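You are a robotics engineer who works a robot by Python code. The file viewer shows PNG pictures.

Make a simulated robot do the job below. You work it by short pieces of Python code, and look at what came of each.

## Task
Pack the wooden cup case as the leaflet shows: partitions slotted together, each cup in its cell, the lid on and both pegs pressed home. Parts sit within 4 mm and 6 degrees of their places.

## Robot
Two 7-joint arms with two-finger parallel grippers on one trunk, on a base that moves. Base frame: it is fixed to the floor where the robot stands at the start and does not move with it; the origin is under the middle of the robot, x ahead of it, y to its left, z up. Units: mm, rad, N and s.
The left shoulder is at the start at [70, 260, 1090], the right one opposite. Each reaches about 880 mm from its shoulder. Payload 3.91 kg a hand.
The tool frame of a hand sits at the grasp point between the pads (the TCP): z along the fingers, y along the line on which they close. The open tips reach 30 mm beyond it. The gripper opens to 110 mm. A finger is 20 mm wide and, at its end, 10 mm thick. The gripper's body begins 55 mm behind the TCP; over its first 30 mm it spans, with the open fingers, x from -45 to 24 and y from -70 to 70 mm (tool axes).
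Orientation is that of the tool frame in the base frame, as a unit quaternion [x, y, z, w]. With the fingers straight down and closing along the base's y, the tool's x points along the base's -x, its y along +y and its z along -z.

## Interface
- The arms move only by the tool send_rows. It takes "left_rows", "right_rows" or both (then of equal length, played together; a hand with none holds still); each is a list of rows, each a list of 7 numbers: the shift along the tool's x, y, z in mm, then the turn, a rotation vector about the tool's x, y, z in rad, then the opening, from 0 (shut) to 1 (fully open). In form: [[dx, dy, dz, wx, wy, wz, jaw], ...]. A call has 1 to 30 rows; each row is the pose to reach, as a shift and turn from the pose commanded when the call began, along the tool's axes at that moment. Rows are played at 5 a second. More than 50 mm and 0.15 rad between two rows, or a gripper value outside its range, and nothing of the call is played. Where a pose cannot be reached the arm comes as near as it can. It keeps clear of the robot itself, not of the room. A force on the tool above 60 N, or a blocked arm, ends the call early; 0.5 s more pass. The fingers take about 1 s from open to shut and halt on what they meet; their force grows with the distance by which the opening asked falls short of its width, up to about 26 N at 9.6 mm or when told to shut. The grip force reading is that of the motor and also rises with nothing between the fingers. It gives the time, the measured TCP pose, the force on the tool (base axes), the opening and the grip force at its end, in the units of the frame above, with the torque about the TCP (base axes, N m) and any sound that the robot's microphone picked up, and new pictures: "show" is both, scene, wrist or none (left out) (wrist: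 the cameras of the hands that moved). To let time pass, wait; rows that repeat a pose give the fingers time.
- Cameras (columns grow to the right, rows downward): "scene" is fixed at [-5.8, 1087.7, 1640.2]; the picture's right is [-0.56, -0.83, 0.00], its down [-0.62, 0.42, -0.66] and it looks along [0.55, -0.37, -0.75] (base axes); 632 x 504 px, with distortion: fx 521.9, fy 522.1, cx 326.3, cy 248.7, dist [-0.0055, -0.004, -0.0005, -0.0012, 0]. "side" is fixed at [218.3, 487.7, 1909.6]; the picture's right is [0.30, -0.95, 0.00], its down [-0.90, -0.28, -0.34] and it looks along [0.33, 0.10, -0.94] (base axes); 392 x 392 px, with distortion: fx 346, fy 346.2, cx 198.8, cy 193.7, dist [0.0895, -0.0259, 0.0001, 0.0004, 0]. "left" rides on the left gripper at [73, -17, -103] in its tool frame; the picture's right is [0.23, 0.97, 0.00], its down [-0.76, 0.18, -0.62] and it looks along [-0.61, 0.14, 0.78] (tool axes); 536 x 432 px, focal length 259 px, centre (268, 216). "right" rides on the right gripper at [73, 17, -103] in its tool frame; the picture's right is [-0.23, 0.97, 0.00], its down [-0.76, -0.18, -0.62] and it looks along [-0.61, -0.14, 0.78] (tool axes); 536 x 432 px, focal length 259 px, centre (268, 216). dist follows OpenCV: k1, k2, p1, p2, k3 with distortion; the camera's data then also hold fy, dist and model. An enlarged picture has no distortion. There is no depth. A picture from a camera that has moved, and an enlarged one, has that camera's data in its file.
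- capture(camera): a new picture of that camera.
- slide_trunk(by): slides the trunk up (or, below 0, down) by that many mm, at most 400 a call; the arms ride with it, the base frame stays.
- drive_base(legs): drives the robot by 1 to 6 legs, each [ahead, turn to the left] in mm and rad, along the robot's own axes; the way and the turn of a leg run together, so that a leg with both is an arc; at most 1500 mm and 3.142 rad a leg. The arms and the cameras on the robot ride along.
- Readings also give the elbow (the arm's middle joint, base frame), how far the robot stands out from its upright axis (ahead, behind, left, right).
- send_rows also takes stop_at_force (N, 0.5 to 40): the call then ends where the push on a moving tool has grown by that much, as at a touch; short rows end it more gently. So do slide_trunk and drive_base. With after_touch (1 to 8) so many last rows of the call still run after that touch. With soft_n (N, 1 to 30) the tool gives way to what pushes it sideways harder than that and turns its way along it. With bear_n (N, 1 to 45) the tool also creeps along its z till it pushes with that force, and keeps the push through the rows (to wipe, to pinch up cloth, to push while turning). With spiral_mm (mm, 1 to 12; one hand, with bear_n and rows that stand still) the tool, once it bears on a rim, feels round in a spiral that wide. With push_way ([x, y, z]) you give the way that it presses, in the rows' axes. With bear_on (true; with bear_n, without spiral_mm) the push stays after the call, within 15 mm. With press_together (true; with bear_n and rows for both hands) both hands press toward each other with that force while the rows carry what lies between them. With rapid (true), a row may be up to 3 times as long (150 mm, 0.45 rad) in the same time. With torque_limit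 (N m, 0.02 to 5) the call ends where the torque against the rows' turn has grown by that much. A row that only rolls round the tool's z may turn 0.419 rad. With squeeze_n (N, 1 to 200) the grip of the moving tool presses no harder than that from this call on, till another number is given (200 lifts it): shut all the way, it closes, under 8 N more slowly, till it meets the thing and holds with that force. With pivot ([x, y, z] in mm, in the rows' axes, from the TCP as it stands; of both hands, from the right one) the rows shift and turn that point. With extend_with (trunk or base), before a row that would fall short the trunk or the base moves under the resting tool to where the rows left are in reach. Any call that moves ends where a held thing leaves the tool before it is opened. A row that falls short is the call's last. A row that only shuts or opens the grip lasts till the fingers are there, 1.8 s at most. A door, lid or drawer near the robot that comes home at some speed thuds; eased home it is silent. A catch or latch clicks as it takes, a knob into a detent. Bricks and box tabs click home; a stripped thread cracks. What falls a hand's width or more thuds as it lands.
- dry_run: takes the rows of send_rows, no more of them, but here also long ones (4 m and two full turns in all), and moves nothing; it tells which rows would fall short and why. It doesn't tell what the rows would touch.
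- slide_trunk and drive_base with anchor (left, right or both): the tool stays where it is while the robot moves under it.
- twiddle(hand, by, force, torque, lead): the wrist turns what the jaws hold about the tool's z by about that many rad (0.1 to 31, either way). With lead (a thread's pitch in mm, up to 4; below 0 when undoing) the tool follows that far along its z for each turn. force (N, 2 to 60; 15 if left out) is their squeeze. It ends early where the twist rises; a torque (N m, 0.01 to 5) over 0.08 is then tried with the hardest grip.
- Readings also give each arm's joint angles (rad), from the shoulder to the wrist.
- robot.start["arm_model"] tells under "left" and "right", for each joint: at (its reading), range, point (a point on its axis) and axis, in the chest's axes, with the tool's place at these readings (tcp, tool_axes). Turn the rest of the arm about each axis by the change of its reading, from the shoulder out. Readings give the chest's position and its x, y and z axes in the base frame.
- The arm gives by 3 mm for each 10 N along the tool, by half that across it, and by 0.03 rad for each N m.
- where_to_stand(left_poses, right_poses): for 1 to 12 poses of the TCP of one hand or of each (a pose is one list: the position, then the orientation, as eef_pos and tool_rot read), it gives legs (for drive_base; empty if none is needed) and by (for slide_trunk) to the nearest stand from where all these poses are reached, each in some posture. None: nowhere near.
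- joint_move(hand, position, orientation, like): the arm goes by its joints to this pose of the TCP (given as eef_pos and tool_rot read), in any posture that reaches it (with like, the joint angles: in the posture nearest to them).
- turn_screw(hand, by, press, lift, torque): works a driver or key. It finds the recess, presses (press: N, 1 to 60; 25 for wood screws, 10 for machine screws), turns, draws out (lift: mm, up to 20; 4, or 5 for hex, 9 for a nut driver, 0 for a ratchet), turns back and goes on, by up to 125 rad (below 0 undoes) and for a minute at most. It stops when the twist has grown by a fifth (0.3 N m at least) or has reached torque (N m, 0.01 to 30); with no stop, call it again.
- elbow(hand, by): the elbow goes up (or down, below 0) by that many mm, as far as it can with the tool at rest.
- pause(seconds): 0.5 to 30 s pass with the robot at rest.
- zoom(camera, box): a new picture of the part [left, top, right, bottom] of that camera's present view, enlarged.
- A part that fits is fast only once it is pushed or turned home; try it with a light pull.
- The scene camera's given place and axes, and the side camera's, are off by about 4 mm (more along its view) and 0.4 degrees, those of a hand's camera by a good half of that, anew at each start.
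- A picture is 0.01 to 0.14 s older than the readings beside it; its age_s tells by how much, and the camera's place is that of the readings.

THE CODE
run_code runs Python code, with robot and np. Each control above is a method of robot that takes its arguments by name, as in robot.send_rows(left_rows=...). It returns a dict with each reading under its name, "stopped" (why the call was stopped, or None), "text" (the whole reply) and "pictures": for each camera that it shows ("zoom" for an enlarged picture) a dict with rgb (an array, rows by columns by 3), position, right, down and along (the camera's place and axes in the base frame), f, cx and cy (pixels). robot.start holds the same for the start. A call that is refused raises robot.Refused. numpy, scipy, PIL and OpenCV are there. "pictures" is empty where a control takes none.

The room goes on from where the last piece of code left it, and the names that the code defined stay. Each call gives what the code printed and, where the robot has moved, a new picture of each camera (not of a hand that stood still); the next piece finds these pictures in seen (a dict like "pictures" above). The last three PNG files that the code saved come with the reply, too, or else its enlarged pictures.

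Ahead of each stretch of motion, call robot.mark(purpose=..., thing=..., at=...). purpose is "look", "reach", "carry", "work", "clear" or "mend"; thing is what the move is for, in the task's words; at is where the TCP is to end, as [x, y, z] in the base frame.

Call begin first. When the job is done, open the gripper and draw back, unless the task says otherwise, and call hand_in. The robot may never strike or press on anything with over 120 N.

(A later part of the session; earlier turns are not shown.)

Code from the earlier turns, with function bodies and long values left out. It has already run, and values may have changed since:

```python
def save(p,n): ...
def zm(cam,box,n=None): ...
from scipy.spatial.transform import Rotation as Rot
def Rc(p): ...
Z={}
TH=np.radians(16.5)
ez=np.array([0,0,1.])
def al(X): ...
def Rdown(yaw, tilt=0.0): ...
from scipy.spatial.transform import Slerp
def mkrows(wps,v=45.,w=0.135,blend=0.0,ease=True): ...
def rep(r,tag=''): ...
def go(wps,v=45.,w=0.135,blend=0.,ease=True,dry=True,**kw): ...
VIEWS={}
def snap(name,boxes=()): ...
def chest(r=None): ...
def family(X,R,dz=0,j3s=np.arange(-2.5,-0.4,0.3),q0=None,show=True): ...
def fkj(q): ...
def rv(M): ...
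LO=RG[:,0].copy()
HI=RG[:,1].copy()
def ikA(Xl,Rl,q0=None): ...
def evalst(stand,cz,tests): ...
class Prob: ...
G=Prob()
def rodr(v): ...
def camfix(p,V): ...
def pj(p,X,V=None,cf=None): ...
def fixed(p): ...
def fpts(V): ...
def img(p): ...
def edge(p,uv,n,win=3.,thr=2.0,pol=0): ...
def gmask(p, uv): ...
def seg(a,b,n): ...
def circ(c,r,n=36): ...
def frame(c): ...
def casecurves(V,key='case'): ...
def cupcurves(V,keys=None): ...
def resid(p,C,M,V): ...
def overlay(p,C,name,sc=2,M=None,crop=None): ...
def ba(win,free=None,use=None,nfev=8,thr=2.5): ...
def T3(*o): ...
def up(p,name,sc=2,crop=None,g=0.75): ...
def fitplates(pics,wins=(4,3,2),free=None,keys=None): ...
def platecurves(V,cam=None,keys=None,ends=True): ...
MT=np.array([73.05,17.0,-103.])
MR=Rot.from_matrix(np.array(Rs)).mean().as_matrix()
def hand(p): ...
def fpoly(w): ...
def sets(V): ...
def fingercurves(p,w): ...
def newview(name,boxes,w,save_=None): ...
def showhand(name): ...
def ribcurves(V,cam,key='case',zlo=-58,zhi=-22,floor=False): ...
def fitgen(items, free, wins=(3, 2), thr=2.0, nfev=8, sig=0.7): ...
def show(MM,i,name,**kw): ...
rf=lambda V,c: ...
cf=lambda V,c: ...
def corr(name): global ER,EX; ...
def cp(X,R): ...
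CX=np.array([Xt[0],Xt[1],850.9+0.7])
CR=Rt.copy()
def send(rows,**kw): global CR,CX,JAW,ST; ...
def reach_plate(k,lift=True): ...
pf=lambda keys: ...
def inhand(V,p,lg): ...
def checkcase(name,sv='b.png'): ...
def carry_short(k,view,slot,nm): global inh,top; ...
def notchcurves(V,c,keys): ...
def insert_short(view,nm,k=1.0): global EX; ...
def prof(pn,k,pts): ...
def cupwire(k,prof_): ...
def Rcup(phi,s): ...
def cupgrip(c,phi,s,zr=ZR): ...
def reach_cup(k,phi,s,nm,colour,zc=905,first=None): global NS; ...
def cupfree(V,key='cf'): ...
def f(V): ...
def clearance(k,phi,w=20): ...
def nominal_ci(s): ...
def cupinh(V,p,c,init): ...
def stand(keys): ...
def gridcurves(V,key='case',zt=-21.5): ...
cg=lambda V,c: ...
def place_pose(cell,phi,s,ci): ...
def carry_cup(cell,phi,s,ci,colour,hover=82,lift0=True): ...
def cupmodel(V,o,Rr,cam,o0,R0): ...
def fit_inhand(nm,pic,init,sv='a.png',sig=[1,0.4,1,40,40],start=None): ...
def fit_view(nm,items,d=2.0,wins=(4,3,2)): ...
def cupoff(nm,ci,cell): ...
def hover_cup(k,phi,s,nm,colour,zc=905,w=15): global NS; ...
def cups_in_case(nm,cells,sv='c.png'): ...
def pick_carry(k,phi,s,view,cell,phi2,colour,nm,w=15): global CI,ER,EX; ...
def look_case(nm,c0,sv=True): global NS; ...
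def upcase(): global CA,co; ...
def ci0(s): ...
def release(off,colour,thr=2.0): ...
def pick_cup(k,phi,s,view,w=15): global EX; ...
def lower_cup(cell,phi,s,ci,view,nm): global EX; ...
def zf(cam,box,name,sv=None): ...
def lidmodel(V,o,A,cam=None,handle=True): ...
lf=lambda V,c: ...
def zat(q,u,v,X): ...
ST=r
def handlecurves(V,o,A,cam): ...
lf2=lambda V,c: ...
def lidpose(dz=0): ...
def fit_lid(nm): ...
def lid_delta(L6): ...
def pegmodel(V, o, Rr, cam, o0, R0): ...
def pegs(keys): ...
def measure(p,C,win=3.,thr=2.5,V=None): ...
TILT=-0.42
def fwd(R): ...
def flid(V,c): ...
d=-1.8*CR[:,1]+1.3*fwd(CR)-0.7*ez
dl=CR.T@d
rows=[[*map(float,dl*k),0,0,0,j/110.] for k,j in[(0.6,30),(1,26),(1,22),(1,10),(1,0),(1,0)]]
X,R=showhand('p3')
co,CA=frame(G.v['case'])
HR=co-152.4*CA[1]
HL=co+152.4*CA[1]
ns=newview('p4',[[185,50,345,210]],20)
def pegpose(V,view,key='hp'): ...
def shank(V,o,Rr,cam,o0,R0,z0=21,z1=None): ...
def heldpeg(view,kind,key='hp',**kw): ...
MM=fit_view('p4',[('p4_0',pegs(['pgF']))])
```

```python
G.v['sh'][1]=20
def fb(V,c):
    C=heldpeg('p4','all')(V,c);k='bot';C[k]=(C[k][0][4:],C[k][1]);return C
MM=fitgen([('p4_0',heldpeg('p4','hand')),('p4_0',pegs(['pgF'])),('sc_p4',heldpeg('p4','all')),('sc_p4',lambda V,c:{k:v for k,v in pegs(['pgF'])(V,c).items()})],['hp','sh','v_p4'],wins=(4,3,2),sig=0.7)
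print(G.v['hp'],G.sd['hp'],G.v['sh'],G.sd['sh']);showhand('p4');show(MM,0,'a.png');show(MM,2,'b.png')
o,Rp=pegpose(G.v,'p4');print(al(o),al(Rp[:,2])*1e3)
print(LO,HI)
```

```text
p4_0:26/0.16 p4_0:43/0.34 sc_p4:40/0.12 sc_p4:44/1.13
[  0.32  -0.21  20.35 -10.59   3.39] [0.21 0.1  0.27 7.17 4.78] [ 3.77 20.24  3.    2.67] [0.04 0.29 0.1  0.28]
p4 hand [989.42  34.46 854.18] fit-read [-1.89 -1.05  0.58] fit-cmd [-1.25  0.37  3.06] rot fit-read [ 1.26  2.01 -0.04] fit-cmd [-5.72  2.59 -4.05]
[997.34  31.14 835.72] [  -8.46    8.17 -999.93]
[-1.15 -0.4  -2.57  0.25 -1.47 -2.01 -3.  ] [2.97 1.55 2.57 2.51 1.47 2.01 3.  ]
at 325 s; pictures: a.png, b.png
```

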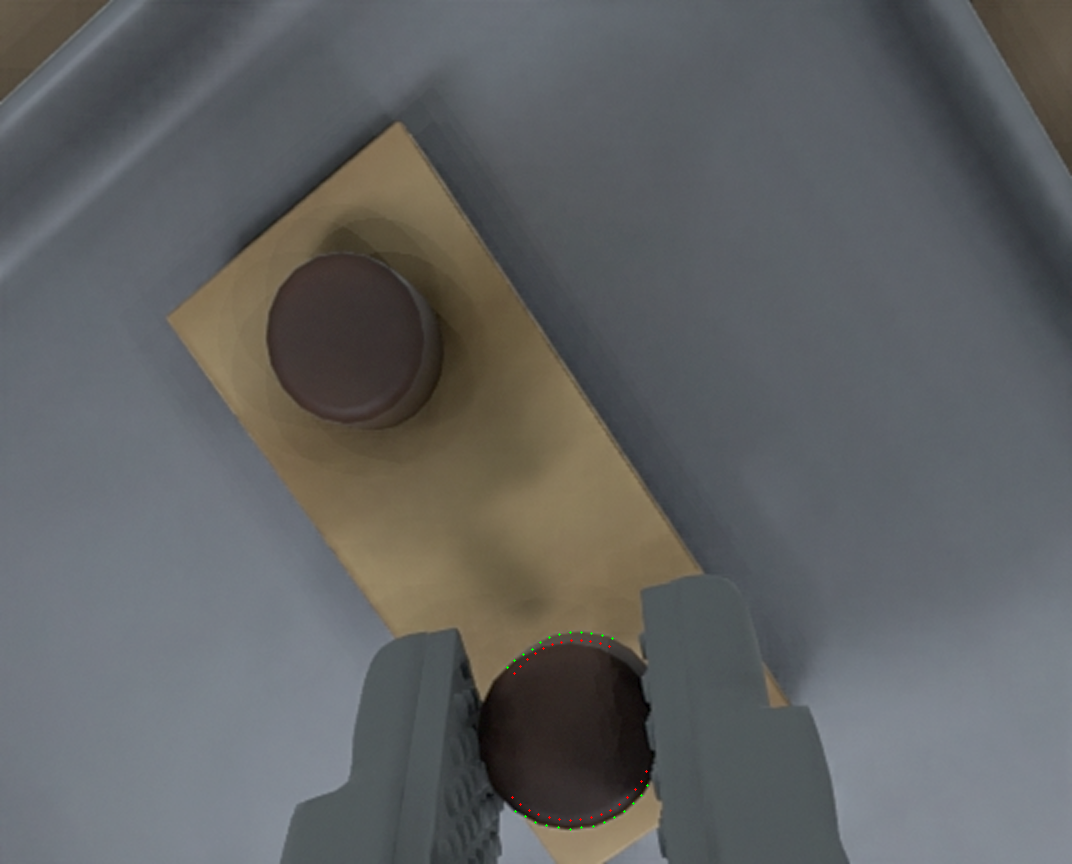

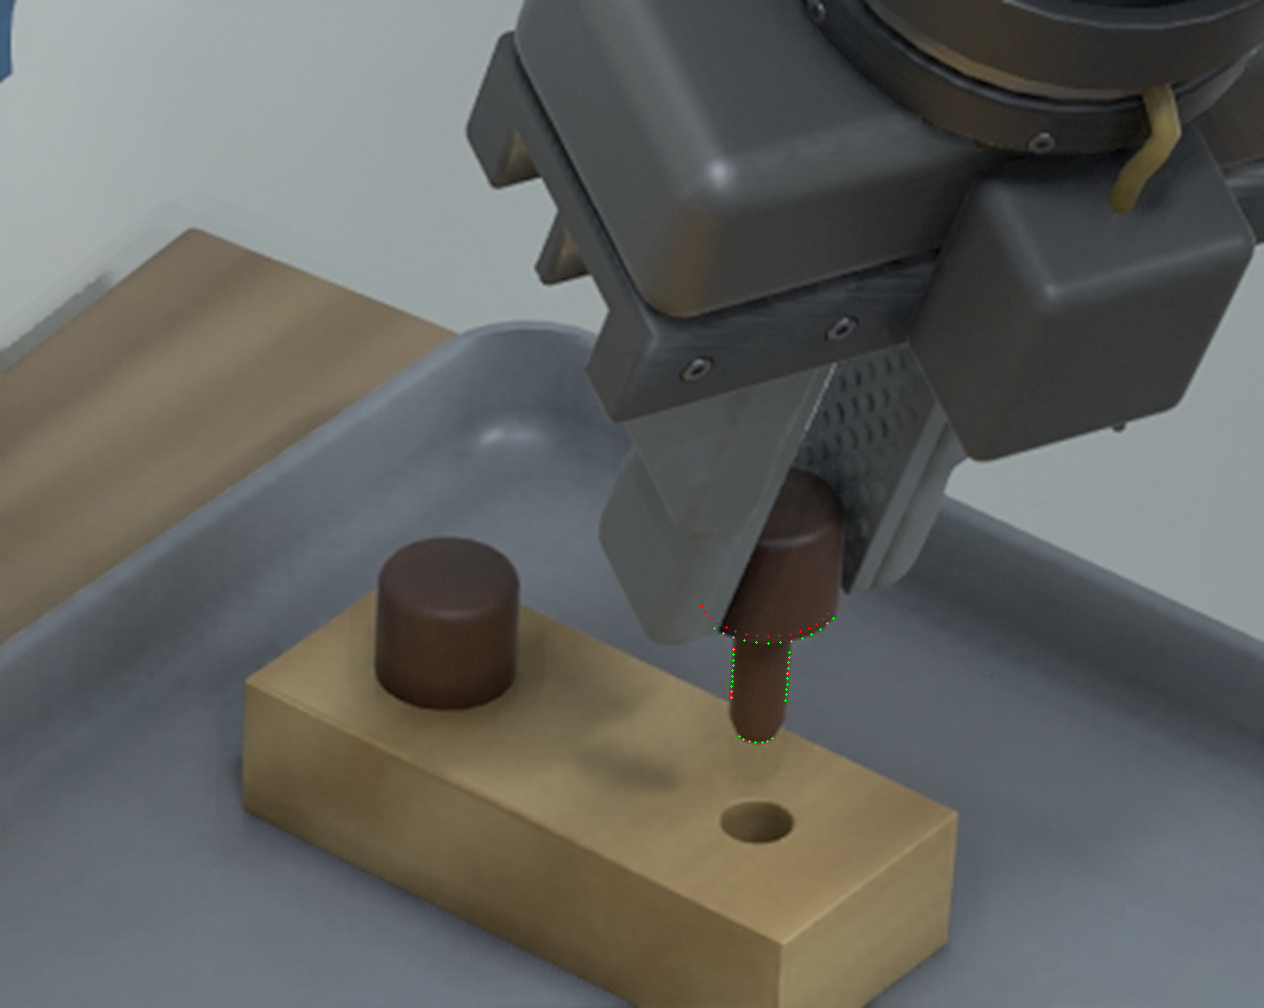

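```python
def peg_in():
    h=G.v['hp'];Rp=Rot.from_euler('y',TILT+h[3]*1e-3).as_matrix()@Rot.from_euler('x',h[4]*1e-3).as_matrix()
    return h[:3]+Rp[:,2]*(15.6+G.v['sh'][1]),Rp
def peg_target(H,ztip,yaw):
    tip,Rp=peg_in();R=Rdown(TH-np.pi+yaw,0)@Rp.T
    return np.r_[H[:2],ztip]-R@tip,R
c,Rb=chest();q0=np.array(ST['right_joint angles'])
for nm,H in(('R',HR),('L',HL)):
  for yaw in(-0.2,0.,0.2,0.4,0.6,0.8,1.0,1.3):
    o=[]
    for zt in(855,823):
        X,R=peg_target(H,zt,yaw);q,e,mg=ikA(Rb.T@(X-c),Rb.T@R);o.append((round(e,1),round(mg,2)))
    d=robot.dry_run(right_rows=[[*map(float,CR.T@(X-CX)),*map(float,rv(CR.T@R)),0]])
    print(nm,yaw,o,q,d['text'][:100])
```

```text
R -0.2 [(np.float64(0.0), np.float64(0.15)), (np.float64(0.0), np.float64(0.19))] [ 1.9   0.07 -2.33  2.32 -1.21 -0.34  1.27] every row is in reach
R 0.0 [(np.float64(0.0), np.float64(0.1)), (np.float64(0.0), np.float64(0.14))] [ 1.89  0.11 -2.33  2.37 -1.21 -0.45  1.1 ] every row is in reach
R 0.2 [(np.float64(0.1), np.float64(0.05)), (np.float64(0.0), np.float64(0.1))] [ 1.86  0.18 -2.3   2.41 -1.23 -0.56  0.88] every row is in reach
R 0.4 [(np.float64(0.1), np.float64(0.03)), (np.float64(0.0), np.float64(0.07))] [ 1.86  0.27 -2.3   2.44 -1.17 -0.64  0.6 ] every row is in reach
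R 0.6 [(np.float64(0.1), np.float64(0.02)), (np.float64(0.0), np.float64(0.06))] [ 1.84  0.39 -2.28  2.45 -1.09 -0.68  0.26] every row is in reach
R 0.8 [(np.float64(0.1), np.float64(0.03)), (np.float64(0.0), np.float64(0.07))] [ 1.82  0.53 -2.24  2.44 -0.99 -0.68 -0.13] every row is in reach
R 1.0 [(np.float64(0.1), np.float64(0.05)), (np.float64(0.0), np.float64(0.09))] [ 1.8   0.65 -2.21  2.42 -0.88 -0.62 -0.52] every row is in reach
R 1.3 [(np.float64(0.0), np.float64(0.11)), (np.float64(0.0), np.float64(0.15))] [ 1.79  0.77 -2.19  2.36 -0.75 -0.47 -1.01] every row is in reach
L -0.2 [(np.float64(0.2), np.float64(-0.06)), (np.float64(0.2), np.float64(-0.07))] [ 1.66 -0.47 -2.08  0.96 -1.4   0.02  0.56] right hand would fall short: row 1 (row 1: joint 2, 5 at its end (1 is at the shoulder); short by 13
L 0.0 [(np.float64(0.1), np.float64(-0.0)), (np.float64(0.1), np.float64(0.01))] [ 1.68 -0.39 -2.05  1.12 -1.33 -0.07  0.46] every row is in reach
L 0.2 [(np.float64(0.0), np.float64(0.06)), (np.float64(0.0), np.float64(0.08))] [ 1.69 -0.33 -2.03  1.25 -1.27 -0.14  0.32] every row is in reach
L 0.4 [(np.float64(0.0), np.float64(0.13)), (np.float64(0.0), np.float64(0.12))] [ 1.75 -0.28 -2.09  1.38 -1.13 -0.15  0.2 ] every row is in reach
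L 0.6 [(np.float64(0.0), np.float64(0.19)), (np.float64(0.0), np.float64(0.19))] [ 1.75 -0.22 -2.09  1.45 -1.04 -0.19  0.01] every row is in reach
L 0.8 [(np.float64(0.0), np.float64(0.26)), (np.float64(0.0), np.float64(0.25))] [ 1.75 -0.15 -2.08  1.51 -0.96 -0.21 -0.21] every row is in reach
L 1.0 [(np.float64(0.0), np.float64(0.32)), (np.float64(0.0), np.float64(0.31))] [ 1.74 -0.09 -2.08  1.54 -0.87 -0.2  -0.44] every row is in reach
L 1.3 [(np.float64(0.0), np.float64(0.39)), (np.float64(0.0), np.float64(0.38))] [ 1.74 -0.02 -2.08  1.55 -0.75 -0.12 -0.8 ] every row is in reach
at 325 s; pictures: scene, side
```

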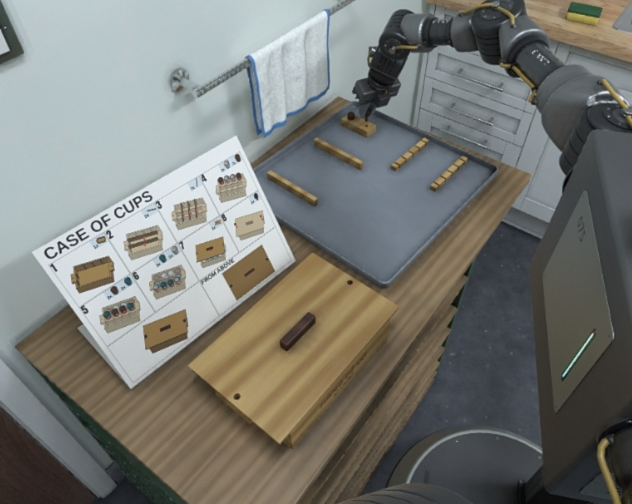

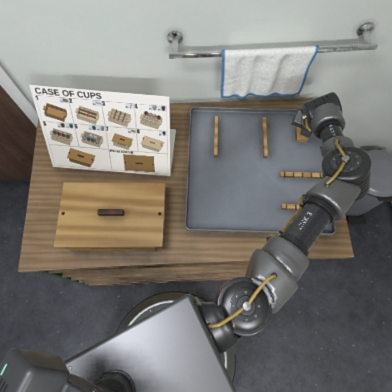

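```python
YR=-0.3
Xh,Rh=peg_target(HR,853.,YR)
X0=CX.copy();Rm=Slerp([0,1],Rot.from_matrix(np.array([CR,Rh])))
def mid(s,z): 
    X=X0*(1-s)+Xh*s;X[2]=z;return X,Rm(s).as_matrix(),None
wps=[mid(0.12,890),mid(0.6,935),mid(0.93,930),(Xh,Rh,None,20)]
rows,ps=mkrows(wps,42.,0.135,0.8);print(len(rows),al(Xh))
r=go(wps,42.,0.135,0.8)
snap('p5')
zf('scene',[310,245,390,310],'sc_p5','c.png')
```

```text
18 [659.37 534.02 907.19]
t 328.7  alz [661.59 536.39 909.4 ] err [2.22 2.37 2.21] mrad [-0.11 -0.69 -0.98] F [-0.28 -0.96 -0.7 ] Tq [0.0, -0.02, 0.01] w 18.5 23.9 q [ 1.96  0.1  -2.22  2.34 -1.3  -0.2   1.36]
cam in tool [  72.39   16.31 -102.03] in cmd [  74.52   13.43 -103.51]
at 329 s; pictures: scene, right, side, c.png
```

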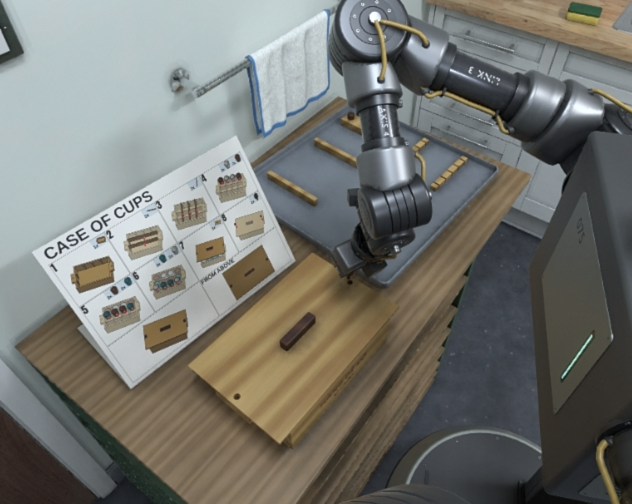

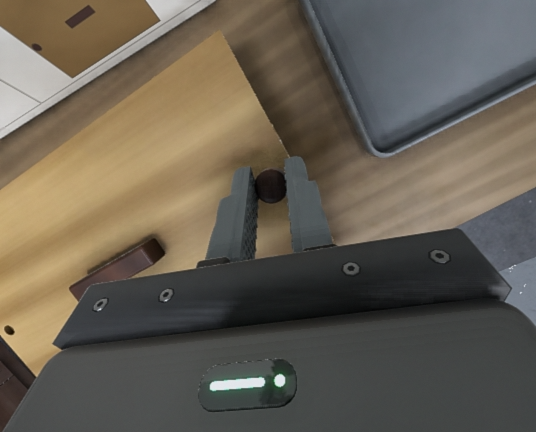

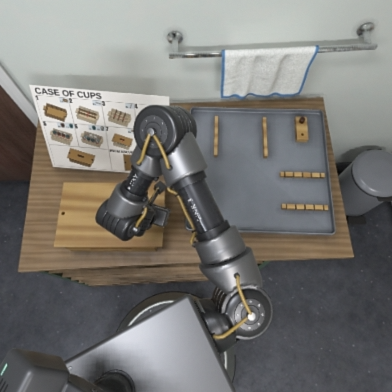

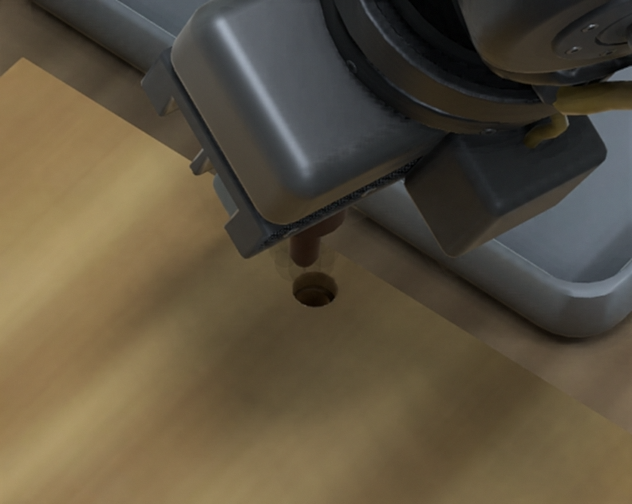

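```python
def pegview(nm,scbox,boxes=([0,10,330,275],[0,200,200,360],[230,140,310,220]),free=True,**kw):
    ns=newview(nm,list(boxes),20);Z[ns[-1]]['poly']=[(0,440),(1,440),(0,441)]
    zf('scene',scbox,'sc_'+nm)
    def fl(V,c):
        C=flid(V,c);return {k:v for k,v in C.items() if k!=HID}
    it=[(n,fl) for n in ns[:-1]]
    fit_view(nm,it)
    def hole(V,c): return {k:v for k,v in flid(V,c).items() if k[0]=='s'}
    MM=fitgen(it+[(ns[-1],heldpeg(nm,'hand')),('sc_'+nm,heldpeg(nm,'shank',**kw))],['v_'+nm]+(['hp'] if free else []),wins=(4,3,2),sig=0.7)
    showhand(nm);o,Rp=pegpose(G.v,nm);tip=o+Rp[:,2]*(15.6+G.v['sh'][1])
    print('hp',G.v['hp'],G.sd['hp'] if free else '','top',al(o),'tip',al(tip),'axis',al(Rp[:,2])[:2]*1e3)
    return MM,o,tip,Rp
HID='h-1'
G.add('hp',G.v['hp'].copy(),[.5,.3,.5,10,6])
MM,o,tip,Rp=pegview('p5',[330,262,370,294],z0=22)
print('tip-hole',al(tip-HR));show(MM,0,'a.png');show(MM,2,'b.png');show(MM,3,'c.png')
```

```text
cam in tool [  72.39   16.31 -102.03] in cmd [  74.52   13.43 -103.51]
score 57 p5_0:40/0.09 p5_1:21/0.24 p5_2:24/0.33 sc_p5:22/0.63
p5 hand [661.21 536.04 909.63] fit-read [-0.38 -0.35  0.23] fit-cmd [1.84 2.02 2.44] rot fit-read [-0.93 -1.07 -1.18] fit-cmd [-1.04 -1.77 -2.16]
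hp [ 0.29 -0.2  20.22 -7.19  0.71] [0.18 0.06 0.22 5.01 4.32] top [669.59 533.56 891.39] tip [669.74 533.39 855.56] axis [ 4.23 -4.63]
tip-hole [ 1.93  1.82 18.66]
at 329 s; pictures: a.png, b.png, c.png
```

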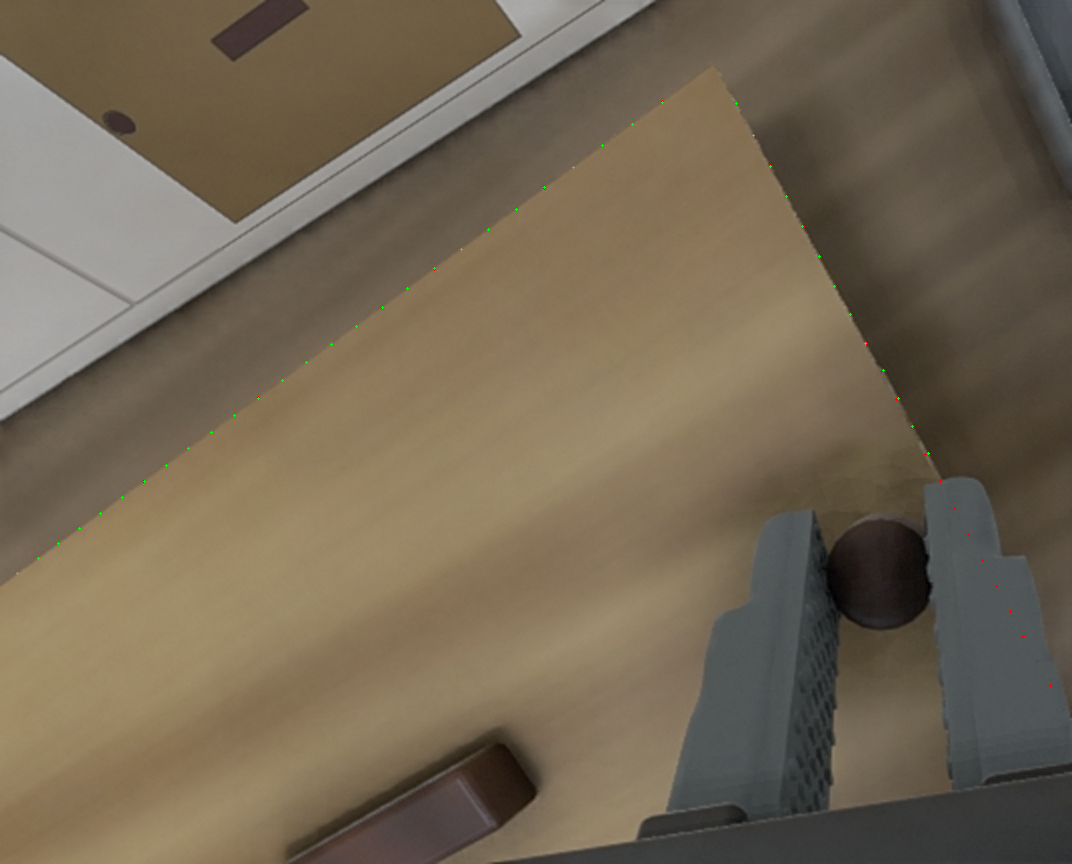

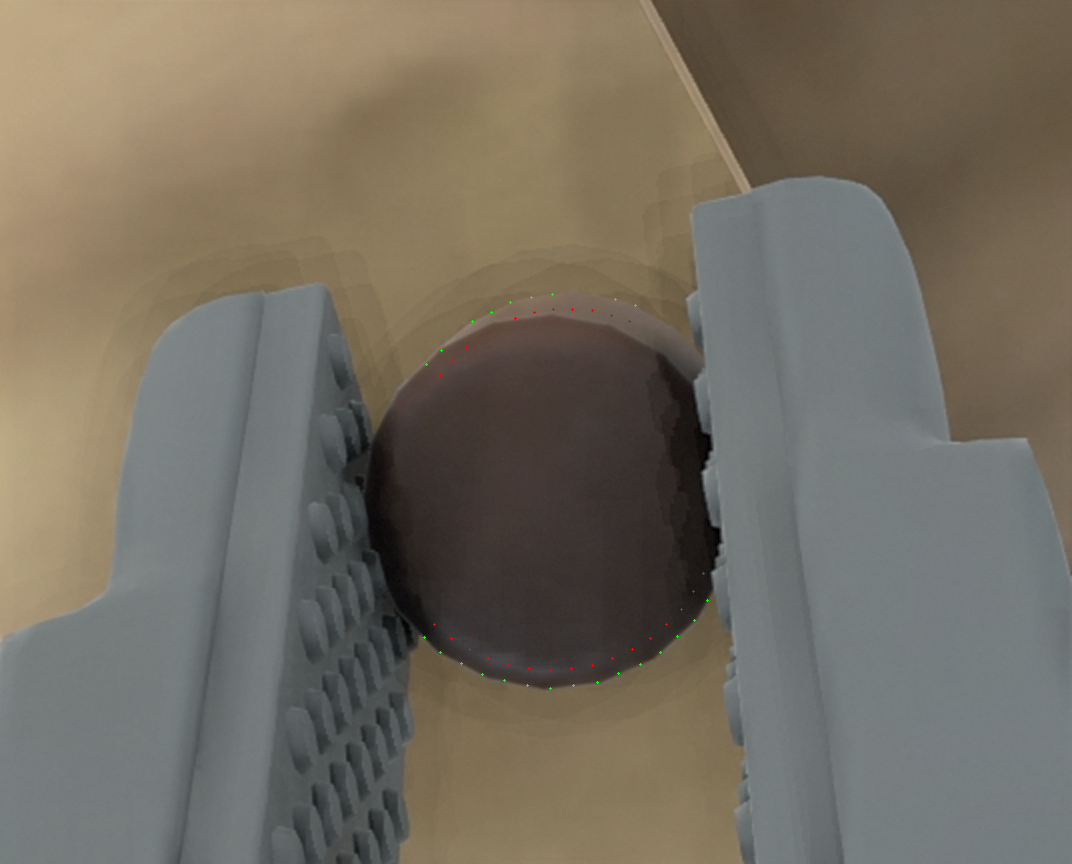

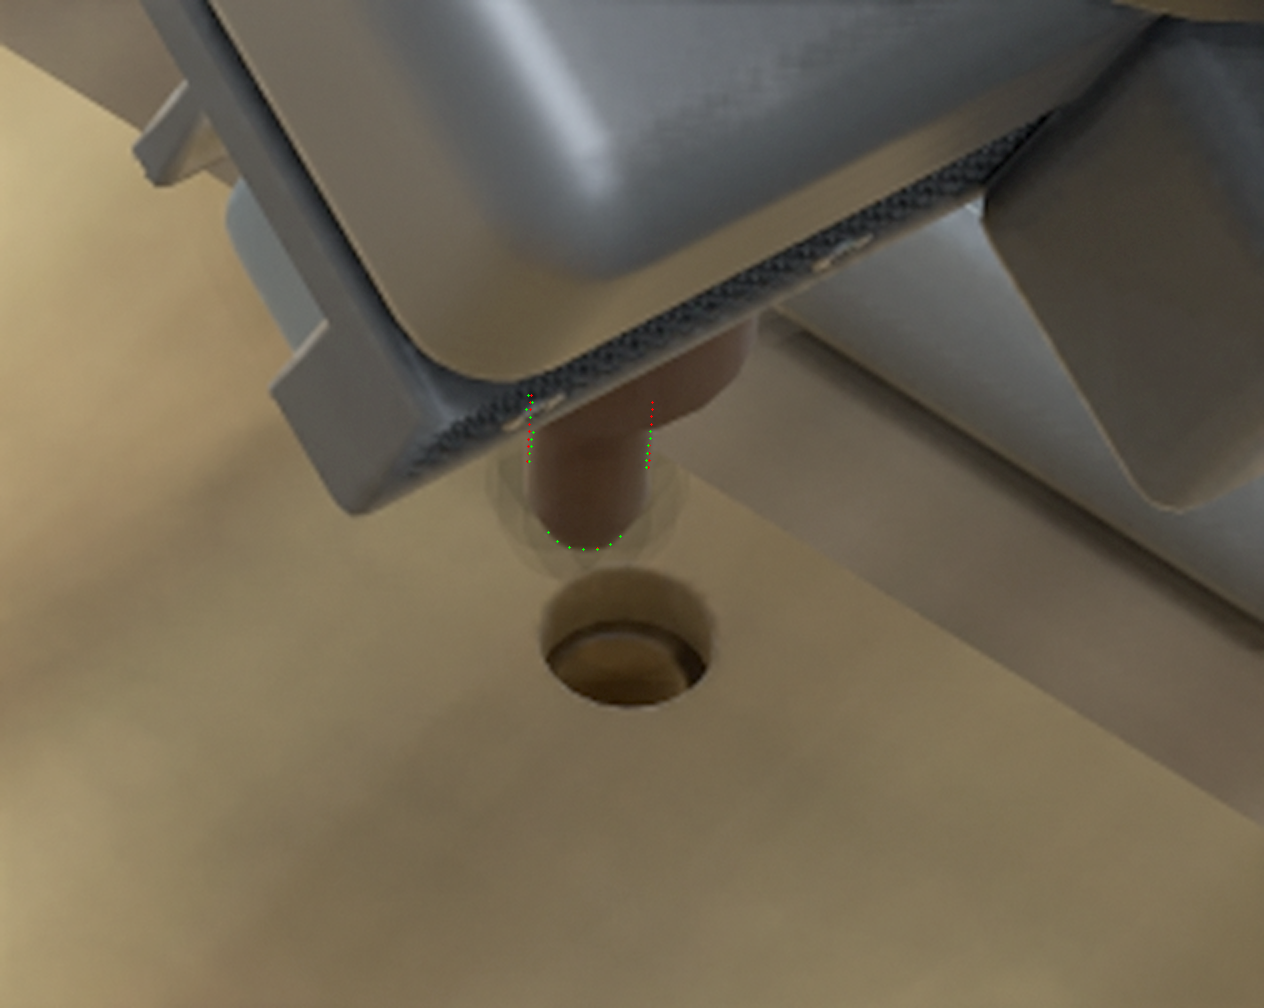

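```python
d=HR-tip;d[2]=0
X1=CX+d*0.85-4*ez;X2=CX+d*0.85+(841.-tip[2])*ez
r=go([(X1,CR,None),(X2,CR,None)],v=5,stop_at_force=4)
MM,o,tip,Rp=pegview('p6',[330,262,370,294],free=False,z0=24,z1=31)
print('tip-hole',al(tip-HR));show(MM,0,'a.png');show(MM,3,'c.png')
```

```text
t 330.1  alz [657.18 533.83 894.7 ] err [-0.55  1.36  2.06] mrad [-1.98 -0.13 -1.41] F [0.72 1.04 0.  ] Tq [-0.03, -0.03, 0.01] w 18.5 24.5 q [ 1.92  0.08 -2.25  2.34 -1.29 -0.24  1.38]
cam in tool [  74.13   16.32 -101.96] in cmd [  74.07   14.99 -104.32]
score 33 p6_0:37/0.10 p6_2:27/0.37 sc_p6:17/0.17
p6 hand [657.46 534.53 894.74] fit-read [0.28 0.7  0.04] fit-cmd [-0.27  2.06  2.1 ] rot fit-read [ 0.86 -0.25 -1.39] fit-cmd [-1.12 -0.38 -2.8 ]
hp [ 0.29 -0.2  20.22 -7.19  0.71]  top [665.82 532.05 876.49] tip [665.92 531.88 840.66] axis [ 2.82 -4.75]
tip-hole [-1.89  0.31  3.76]
at 330 s; pictures: scene, right, side, a.png, c.png
```

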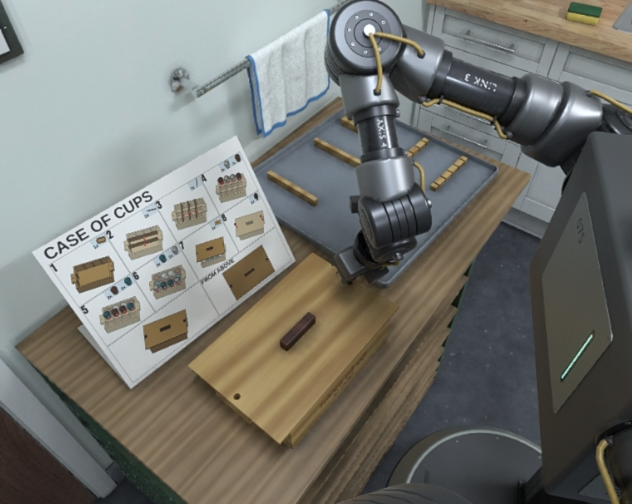

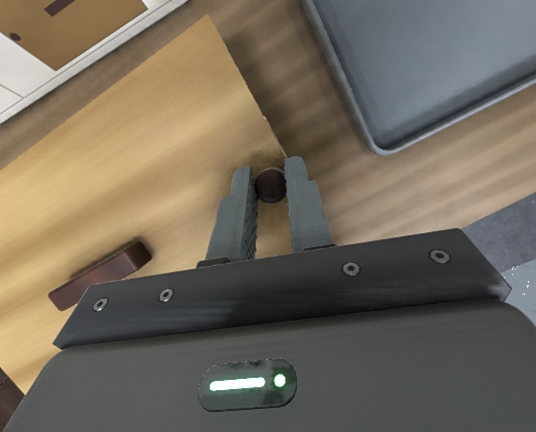

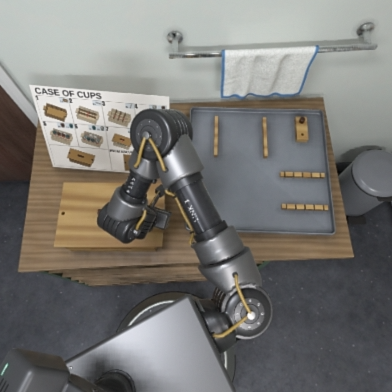

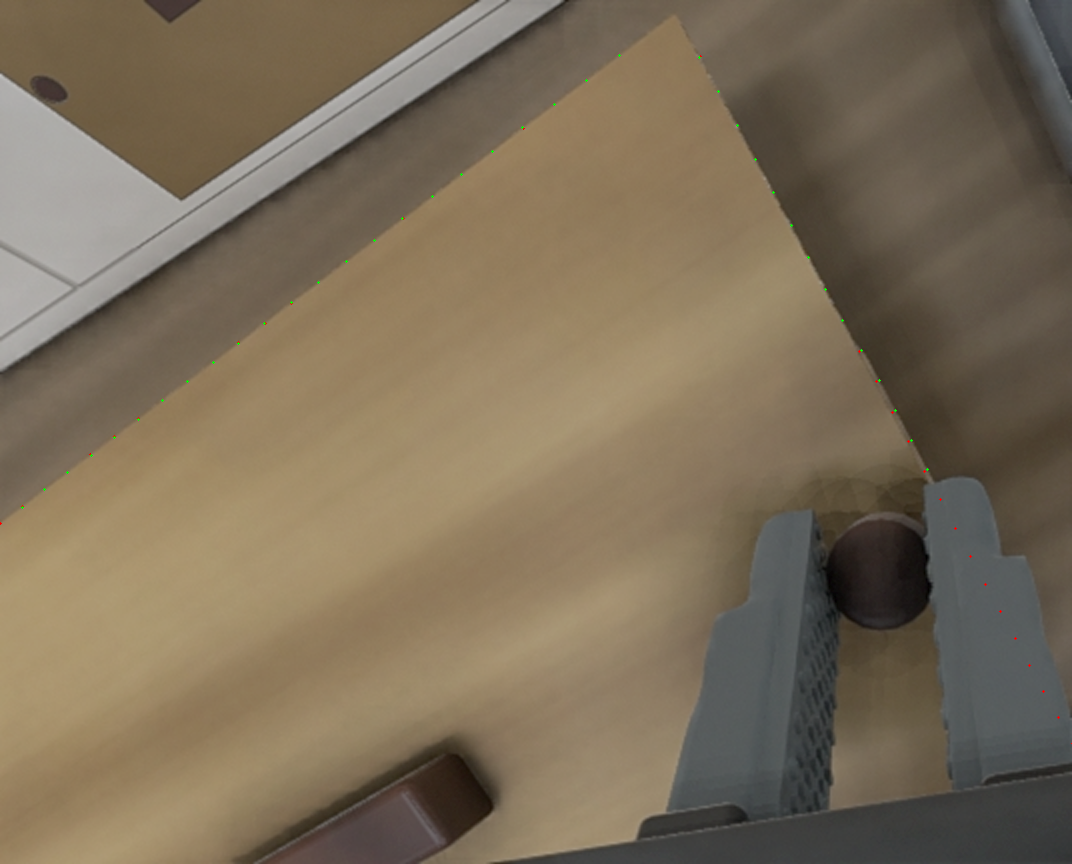

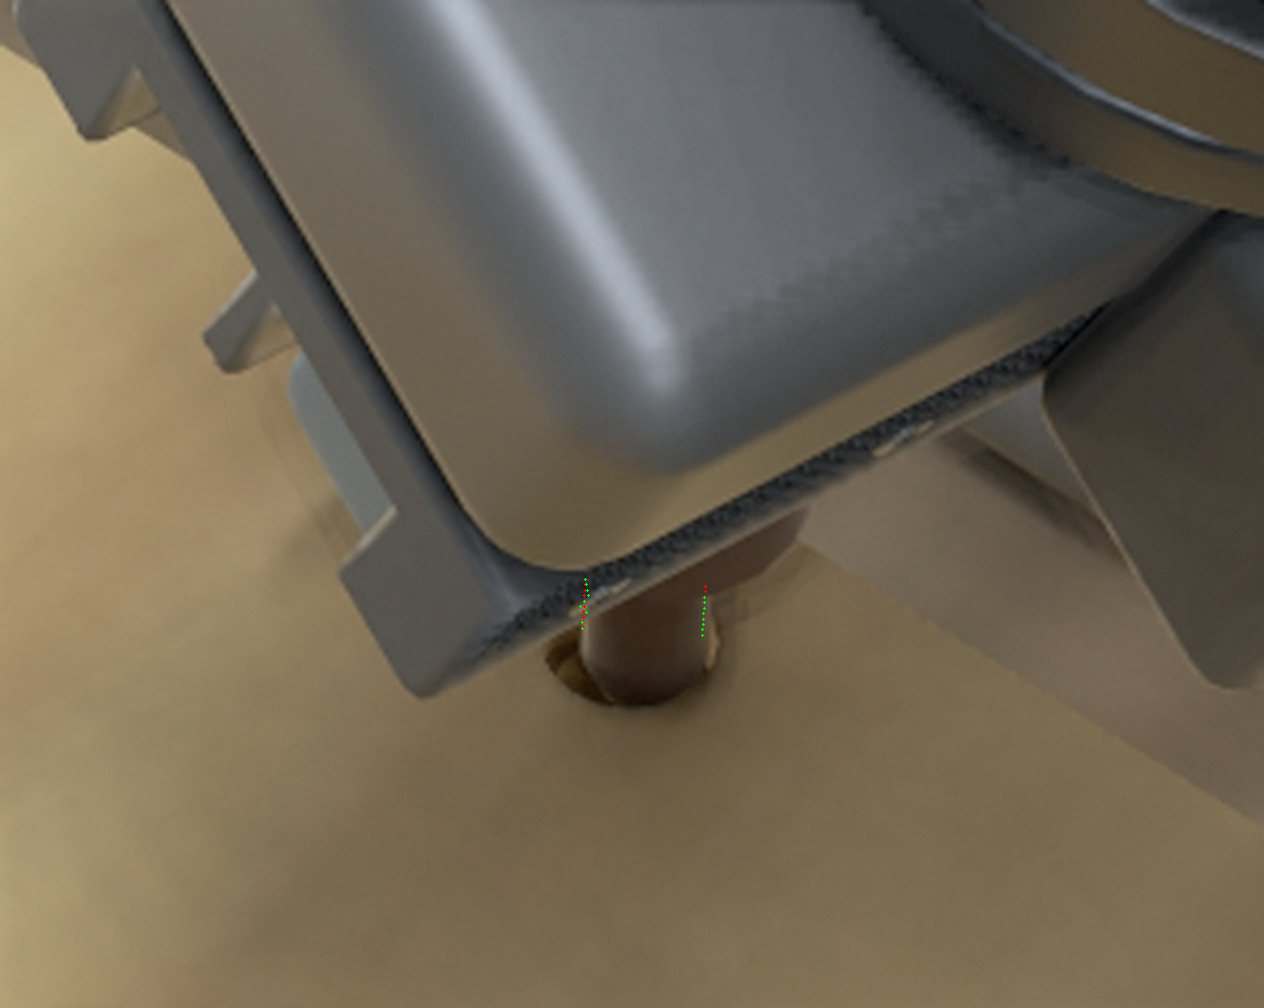

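```python
def refit_lid(nm):
    zf('scene',[185,245,405,455],'scl_'+nm);zf('side',[50,160,174,270],'sil_'+nm)
    v=G.v['l6'].copy();G.add('l6',v,[2,2,.5,10,3,3])
    MM=fitgen([('scl_'+nm,flid),('sil_'+nm,flid)],['l6'],wins=(3,2,1.5),sig=0.4);print('lid',G.v['l6'],'change',G.v['l6']-v)
    return MM
refit_lid('p6')
G.add('hp',G.v['hp'].copy(),[.3,.15,.3,40,15])
MM,o,tip,Rp=pegview('p6',[330,262,370,294],free=True,z0=24,z1=31)
print('tip-hole',al(tip-HR));show(MM,2,'b.png');show(MM,3,'c.png')
```

```text
scl_p6:162/0.10 sil_p6:150/0.19
lid [665.94 683.64 843.06  10.21   1.8    0.8 ] change [ 0.05 -0.07 -0.12  0.25  0.64 -0.3 ]
cam in tool [  74.13   16.32 -101.96] in cmd [  74.07   14.99 -104.32]
score 33 p6_0:37/0.11 p6_2:27/0.31 sc_p6:18/0.44
p6 hand [657.46 534.5  894.62] fit-read [ 0.28  0.67 -0.08] fit-cmd [-0.26  2.03  1.98] rot fit-read [ 0.74 -0.74 -1.49] fit-cmd [-1.24 -0.87 -2.9 ]
hp [ 0.33 -0.23 20.23 -8.93 -0.44] [0.18 0.06 0.23 4.77 5.93] top [665.88 532.03 876.39] tip [665.93 531.83 840.56] axis [ 1.3  -5.45]
tip-hole [-1.89  0.26  3.66]
at 330 s; pictures: b.png, c.png
```

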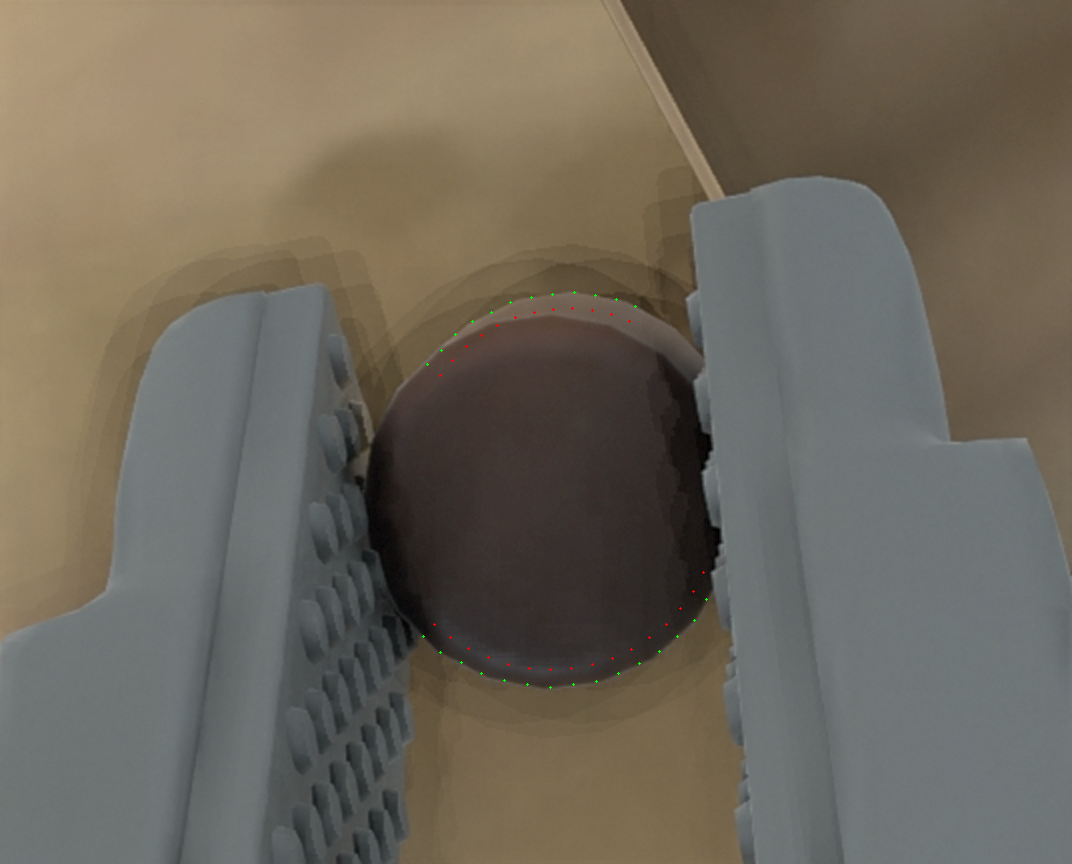

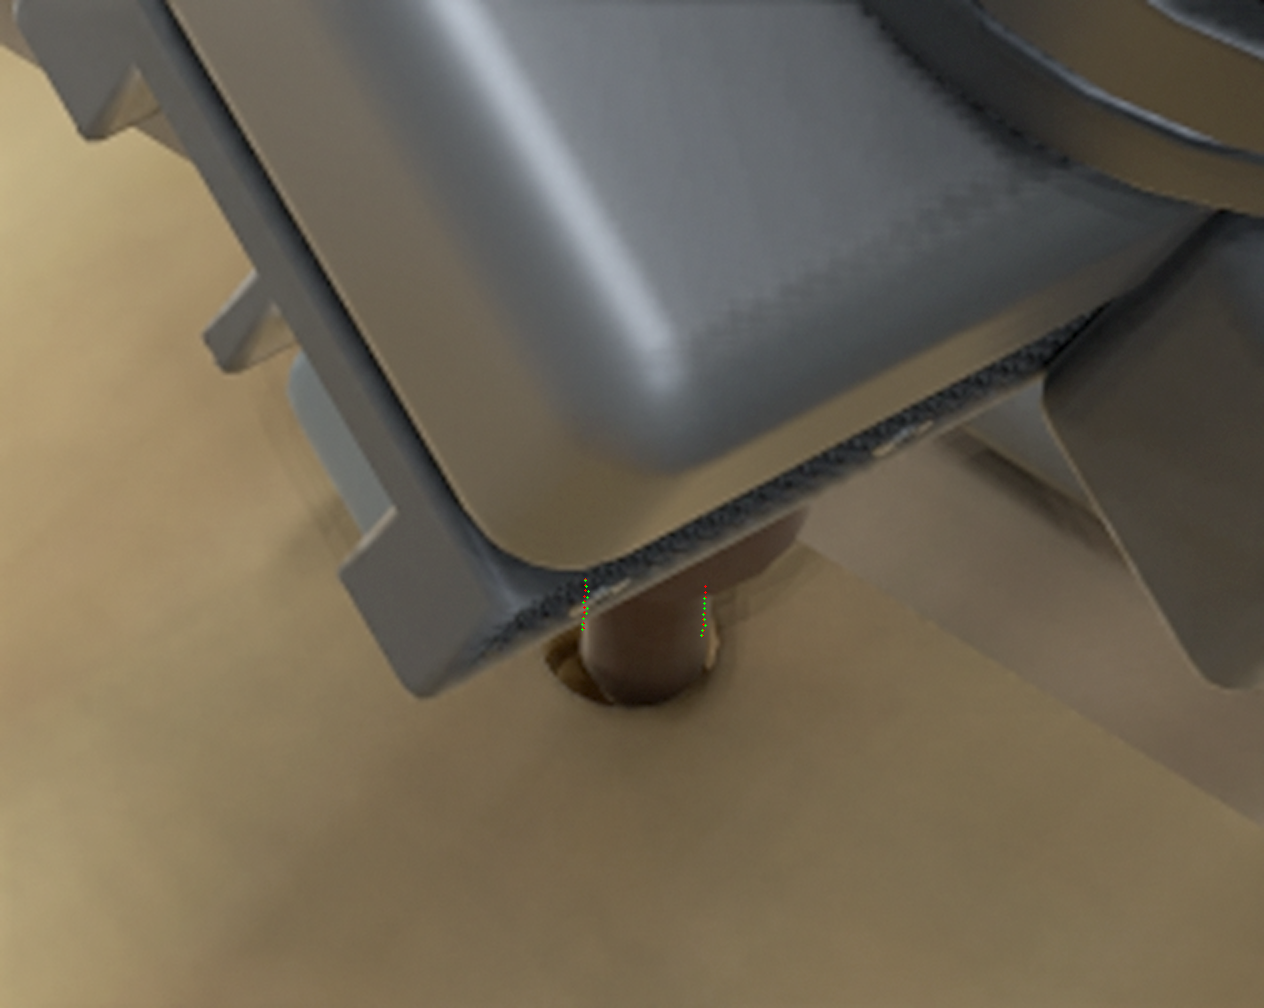

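```python
robot.mark(purpose='work',thing='first peg',at=[float(x) for x in CX+(822.9-tip[2])*ez])
d=(HR-tip)*0.8;d[2]=0
X1=CX+d-1.5*ez;X2=CX+d+(822.9-tip[2])*ez
r=go([(X1,CR,None,1.5),(X2,CR,None)],v=2.5,stop_at_force=6)
refit_lid('p7')
G.add('hp',G.v['hp'].copy(),[1,.3,1,40,15])
MM,o,tip,Rp=pegview('p7',[330,262,370,294],free=True,z0=22,z1=25)
print('tip-hole',al(tip-HR));show(MM,2,'b.png');show(MM,3,'c.png')
```

```text
t 332.3 STOP stopped in row 8 (right hand): the force on the tool changed by as muc alz [658.55 533.53 883.3 ] err [-0.69  1.27  0.71] mrad [ 1.6  -3.26 -2.5 ] F [ 0.72 -0.74 -2.8 ] Tq [0.02, 0.04, -0.02] w 18.5 24.0 q [ 1.89  0.08 -2.26  2.32 -1.29 -0.28  1.38]
scl_p7:152/0.09 sil_p7:144/0.20
lid [665.91 683.64 843.11  10.07   1.6    1.05] change [-0.03  0.    0.05 -0.15 -0.2   0.25]
cam in tool [  74.03   15.76 -102.81] in cmd [  73.07   15.13 -104.06]
score 30 p7_0:34/0.10 p7_2:27/0.24 sc_p7:9/0.99
p7 hand [658.62 534.06 882.8 ] fit-read [ 0.07  0.52 -0.5 ] fit-cmd [-0.62  1.79  0.21] rot fit-read [2.39 0.2  0.93] fit-cmd [ 4.   -3.05 -1.58]
hp [ 0.17 -0.24 20.32 10.99 -0.74] [ 0.5   0.12  0.65 11.14  6.63] top [666.98 531.73 864.42] tip [667.78 531.5  828.59] axis [22.49 -6.4 ]
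tip-hole [-0.03 -0.07 -8.31]
at 332 s; pictures: scene, right, side, b.png, c.png
```

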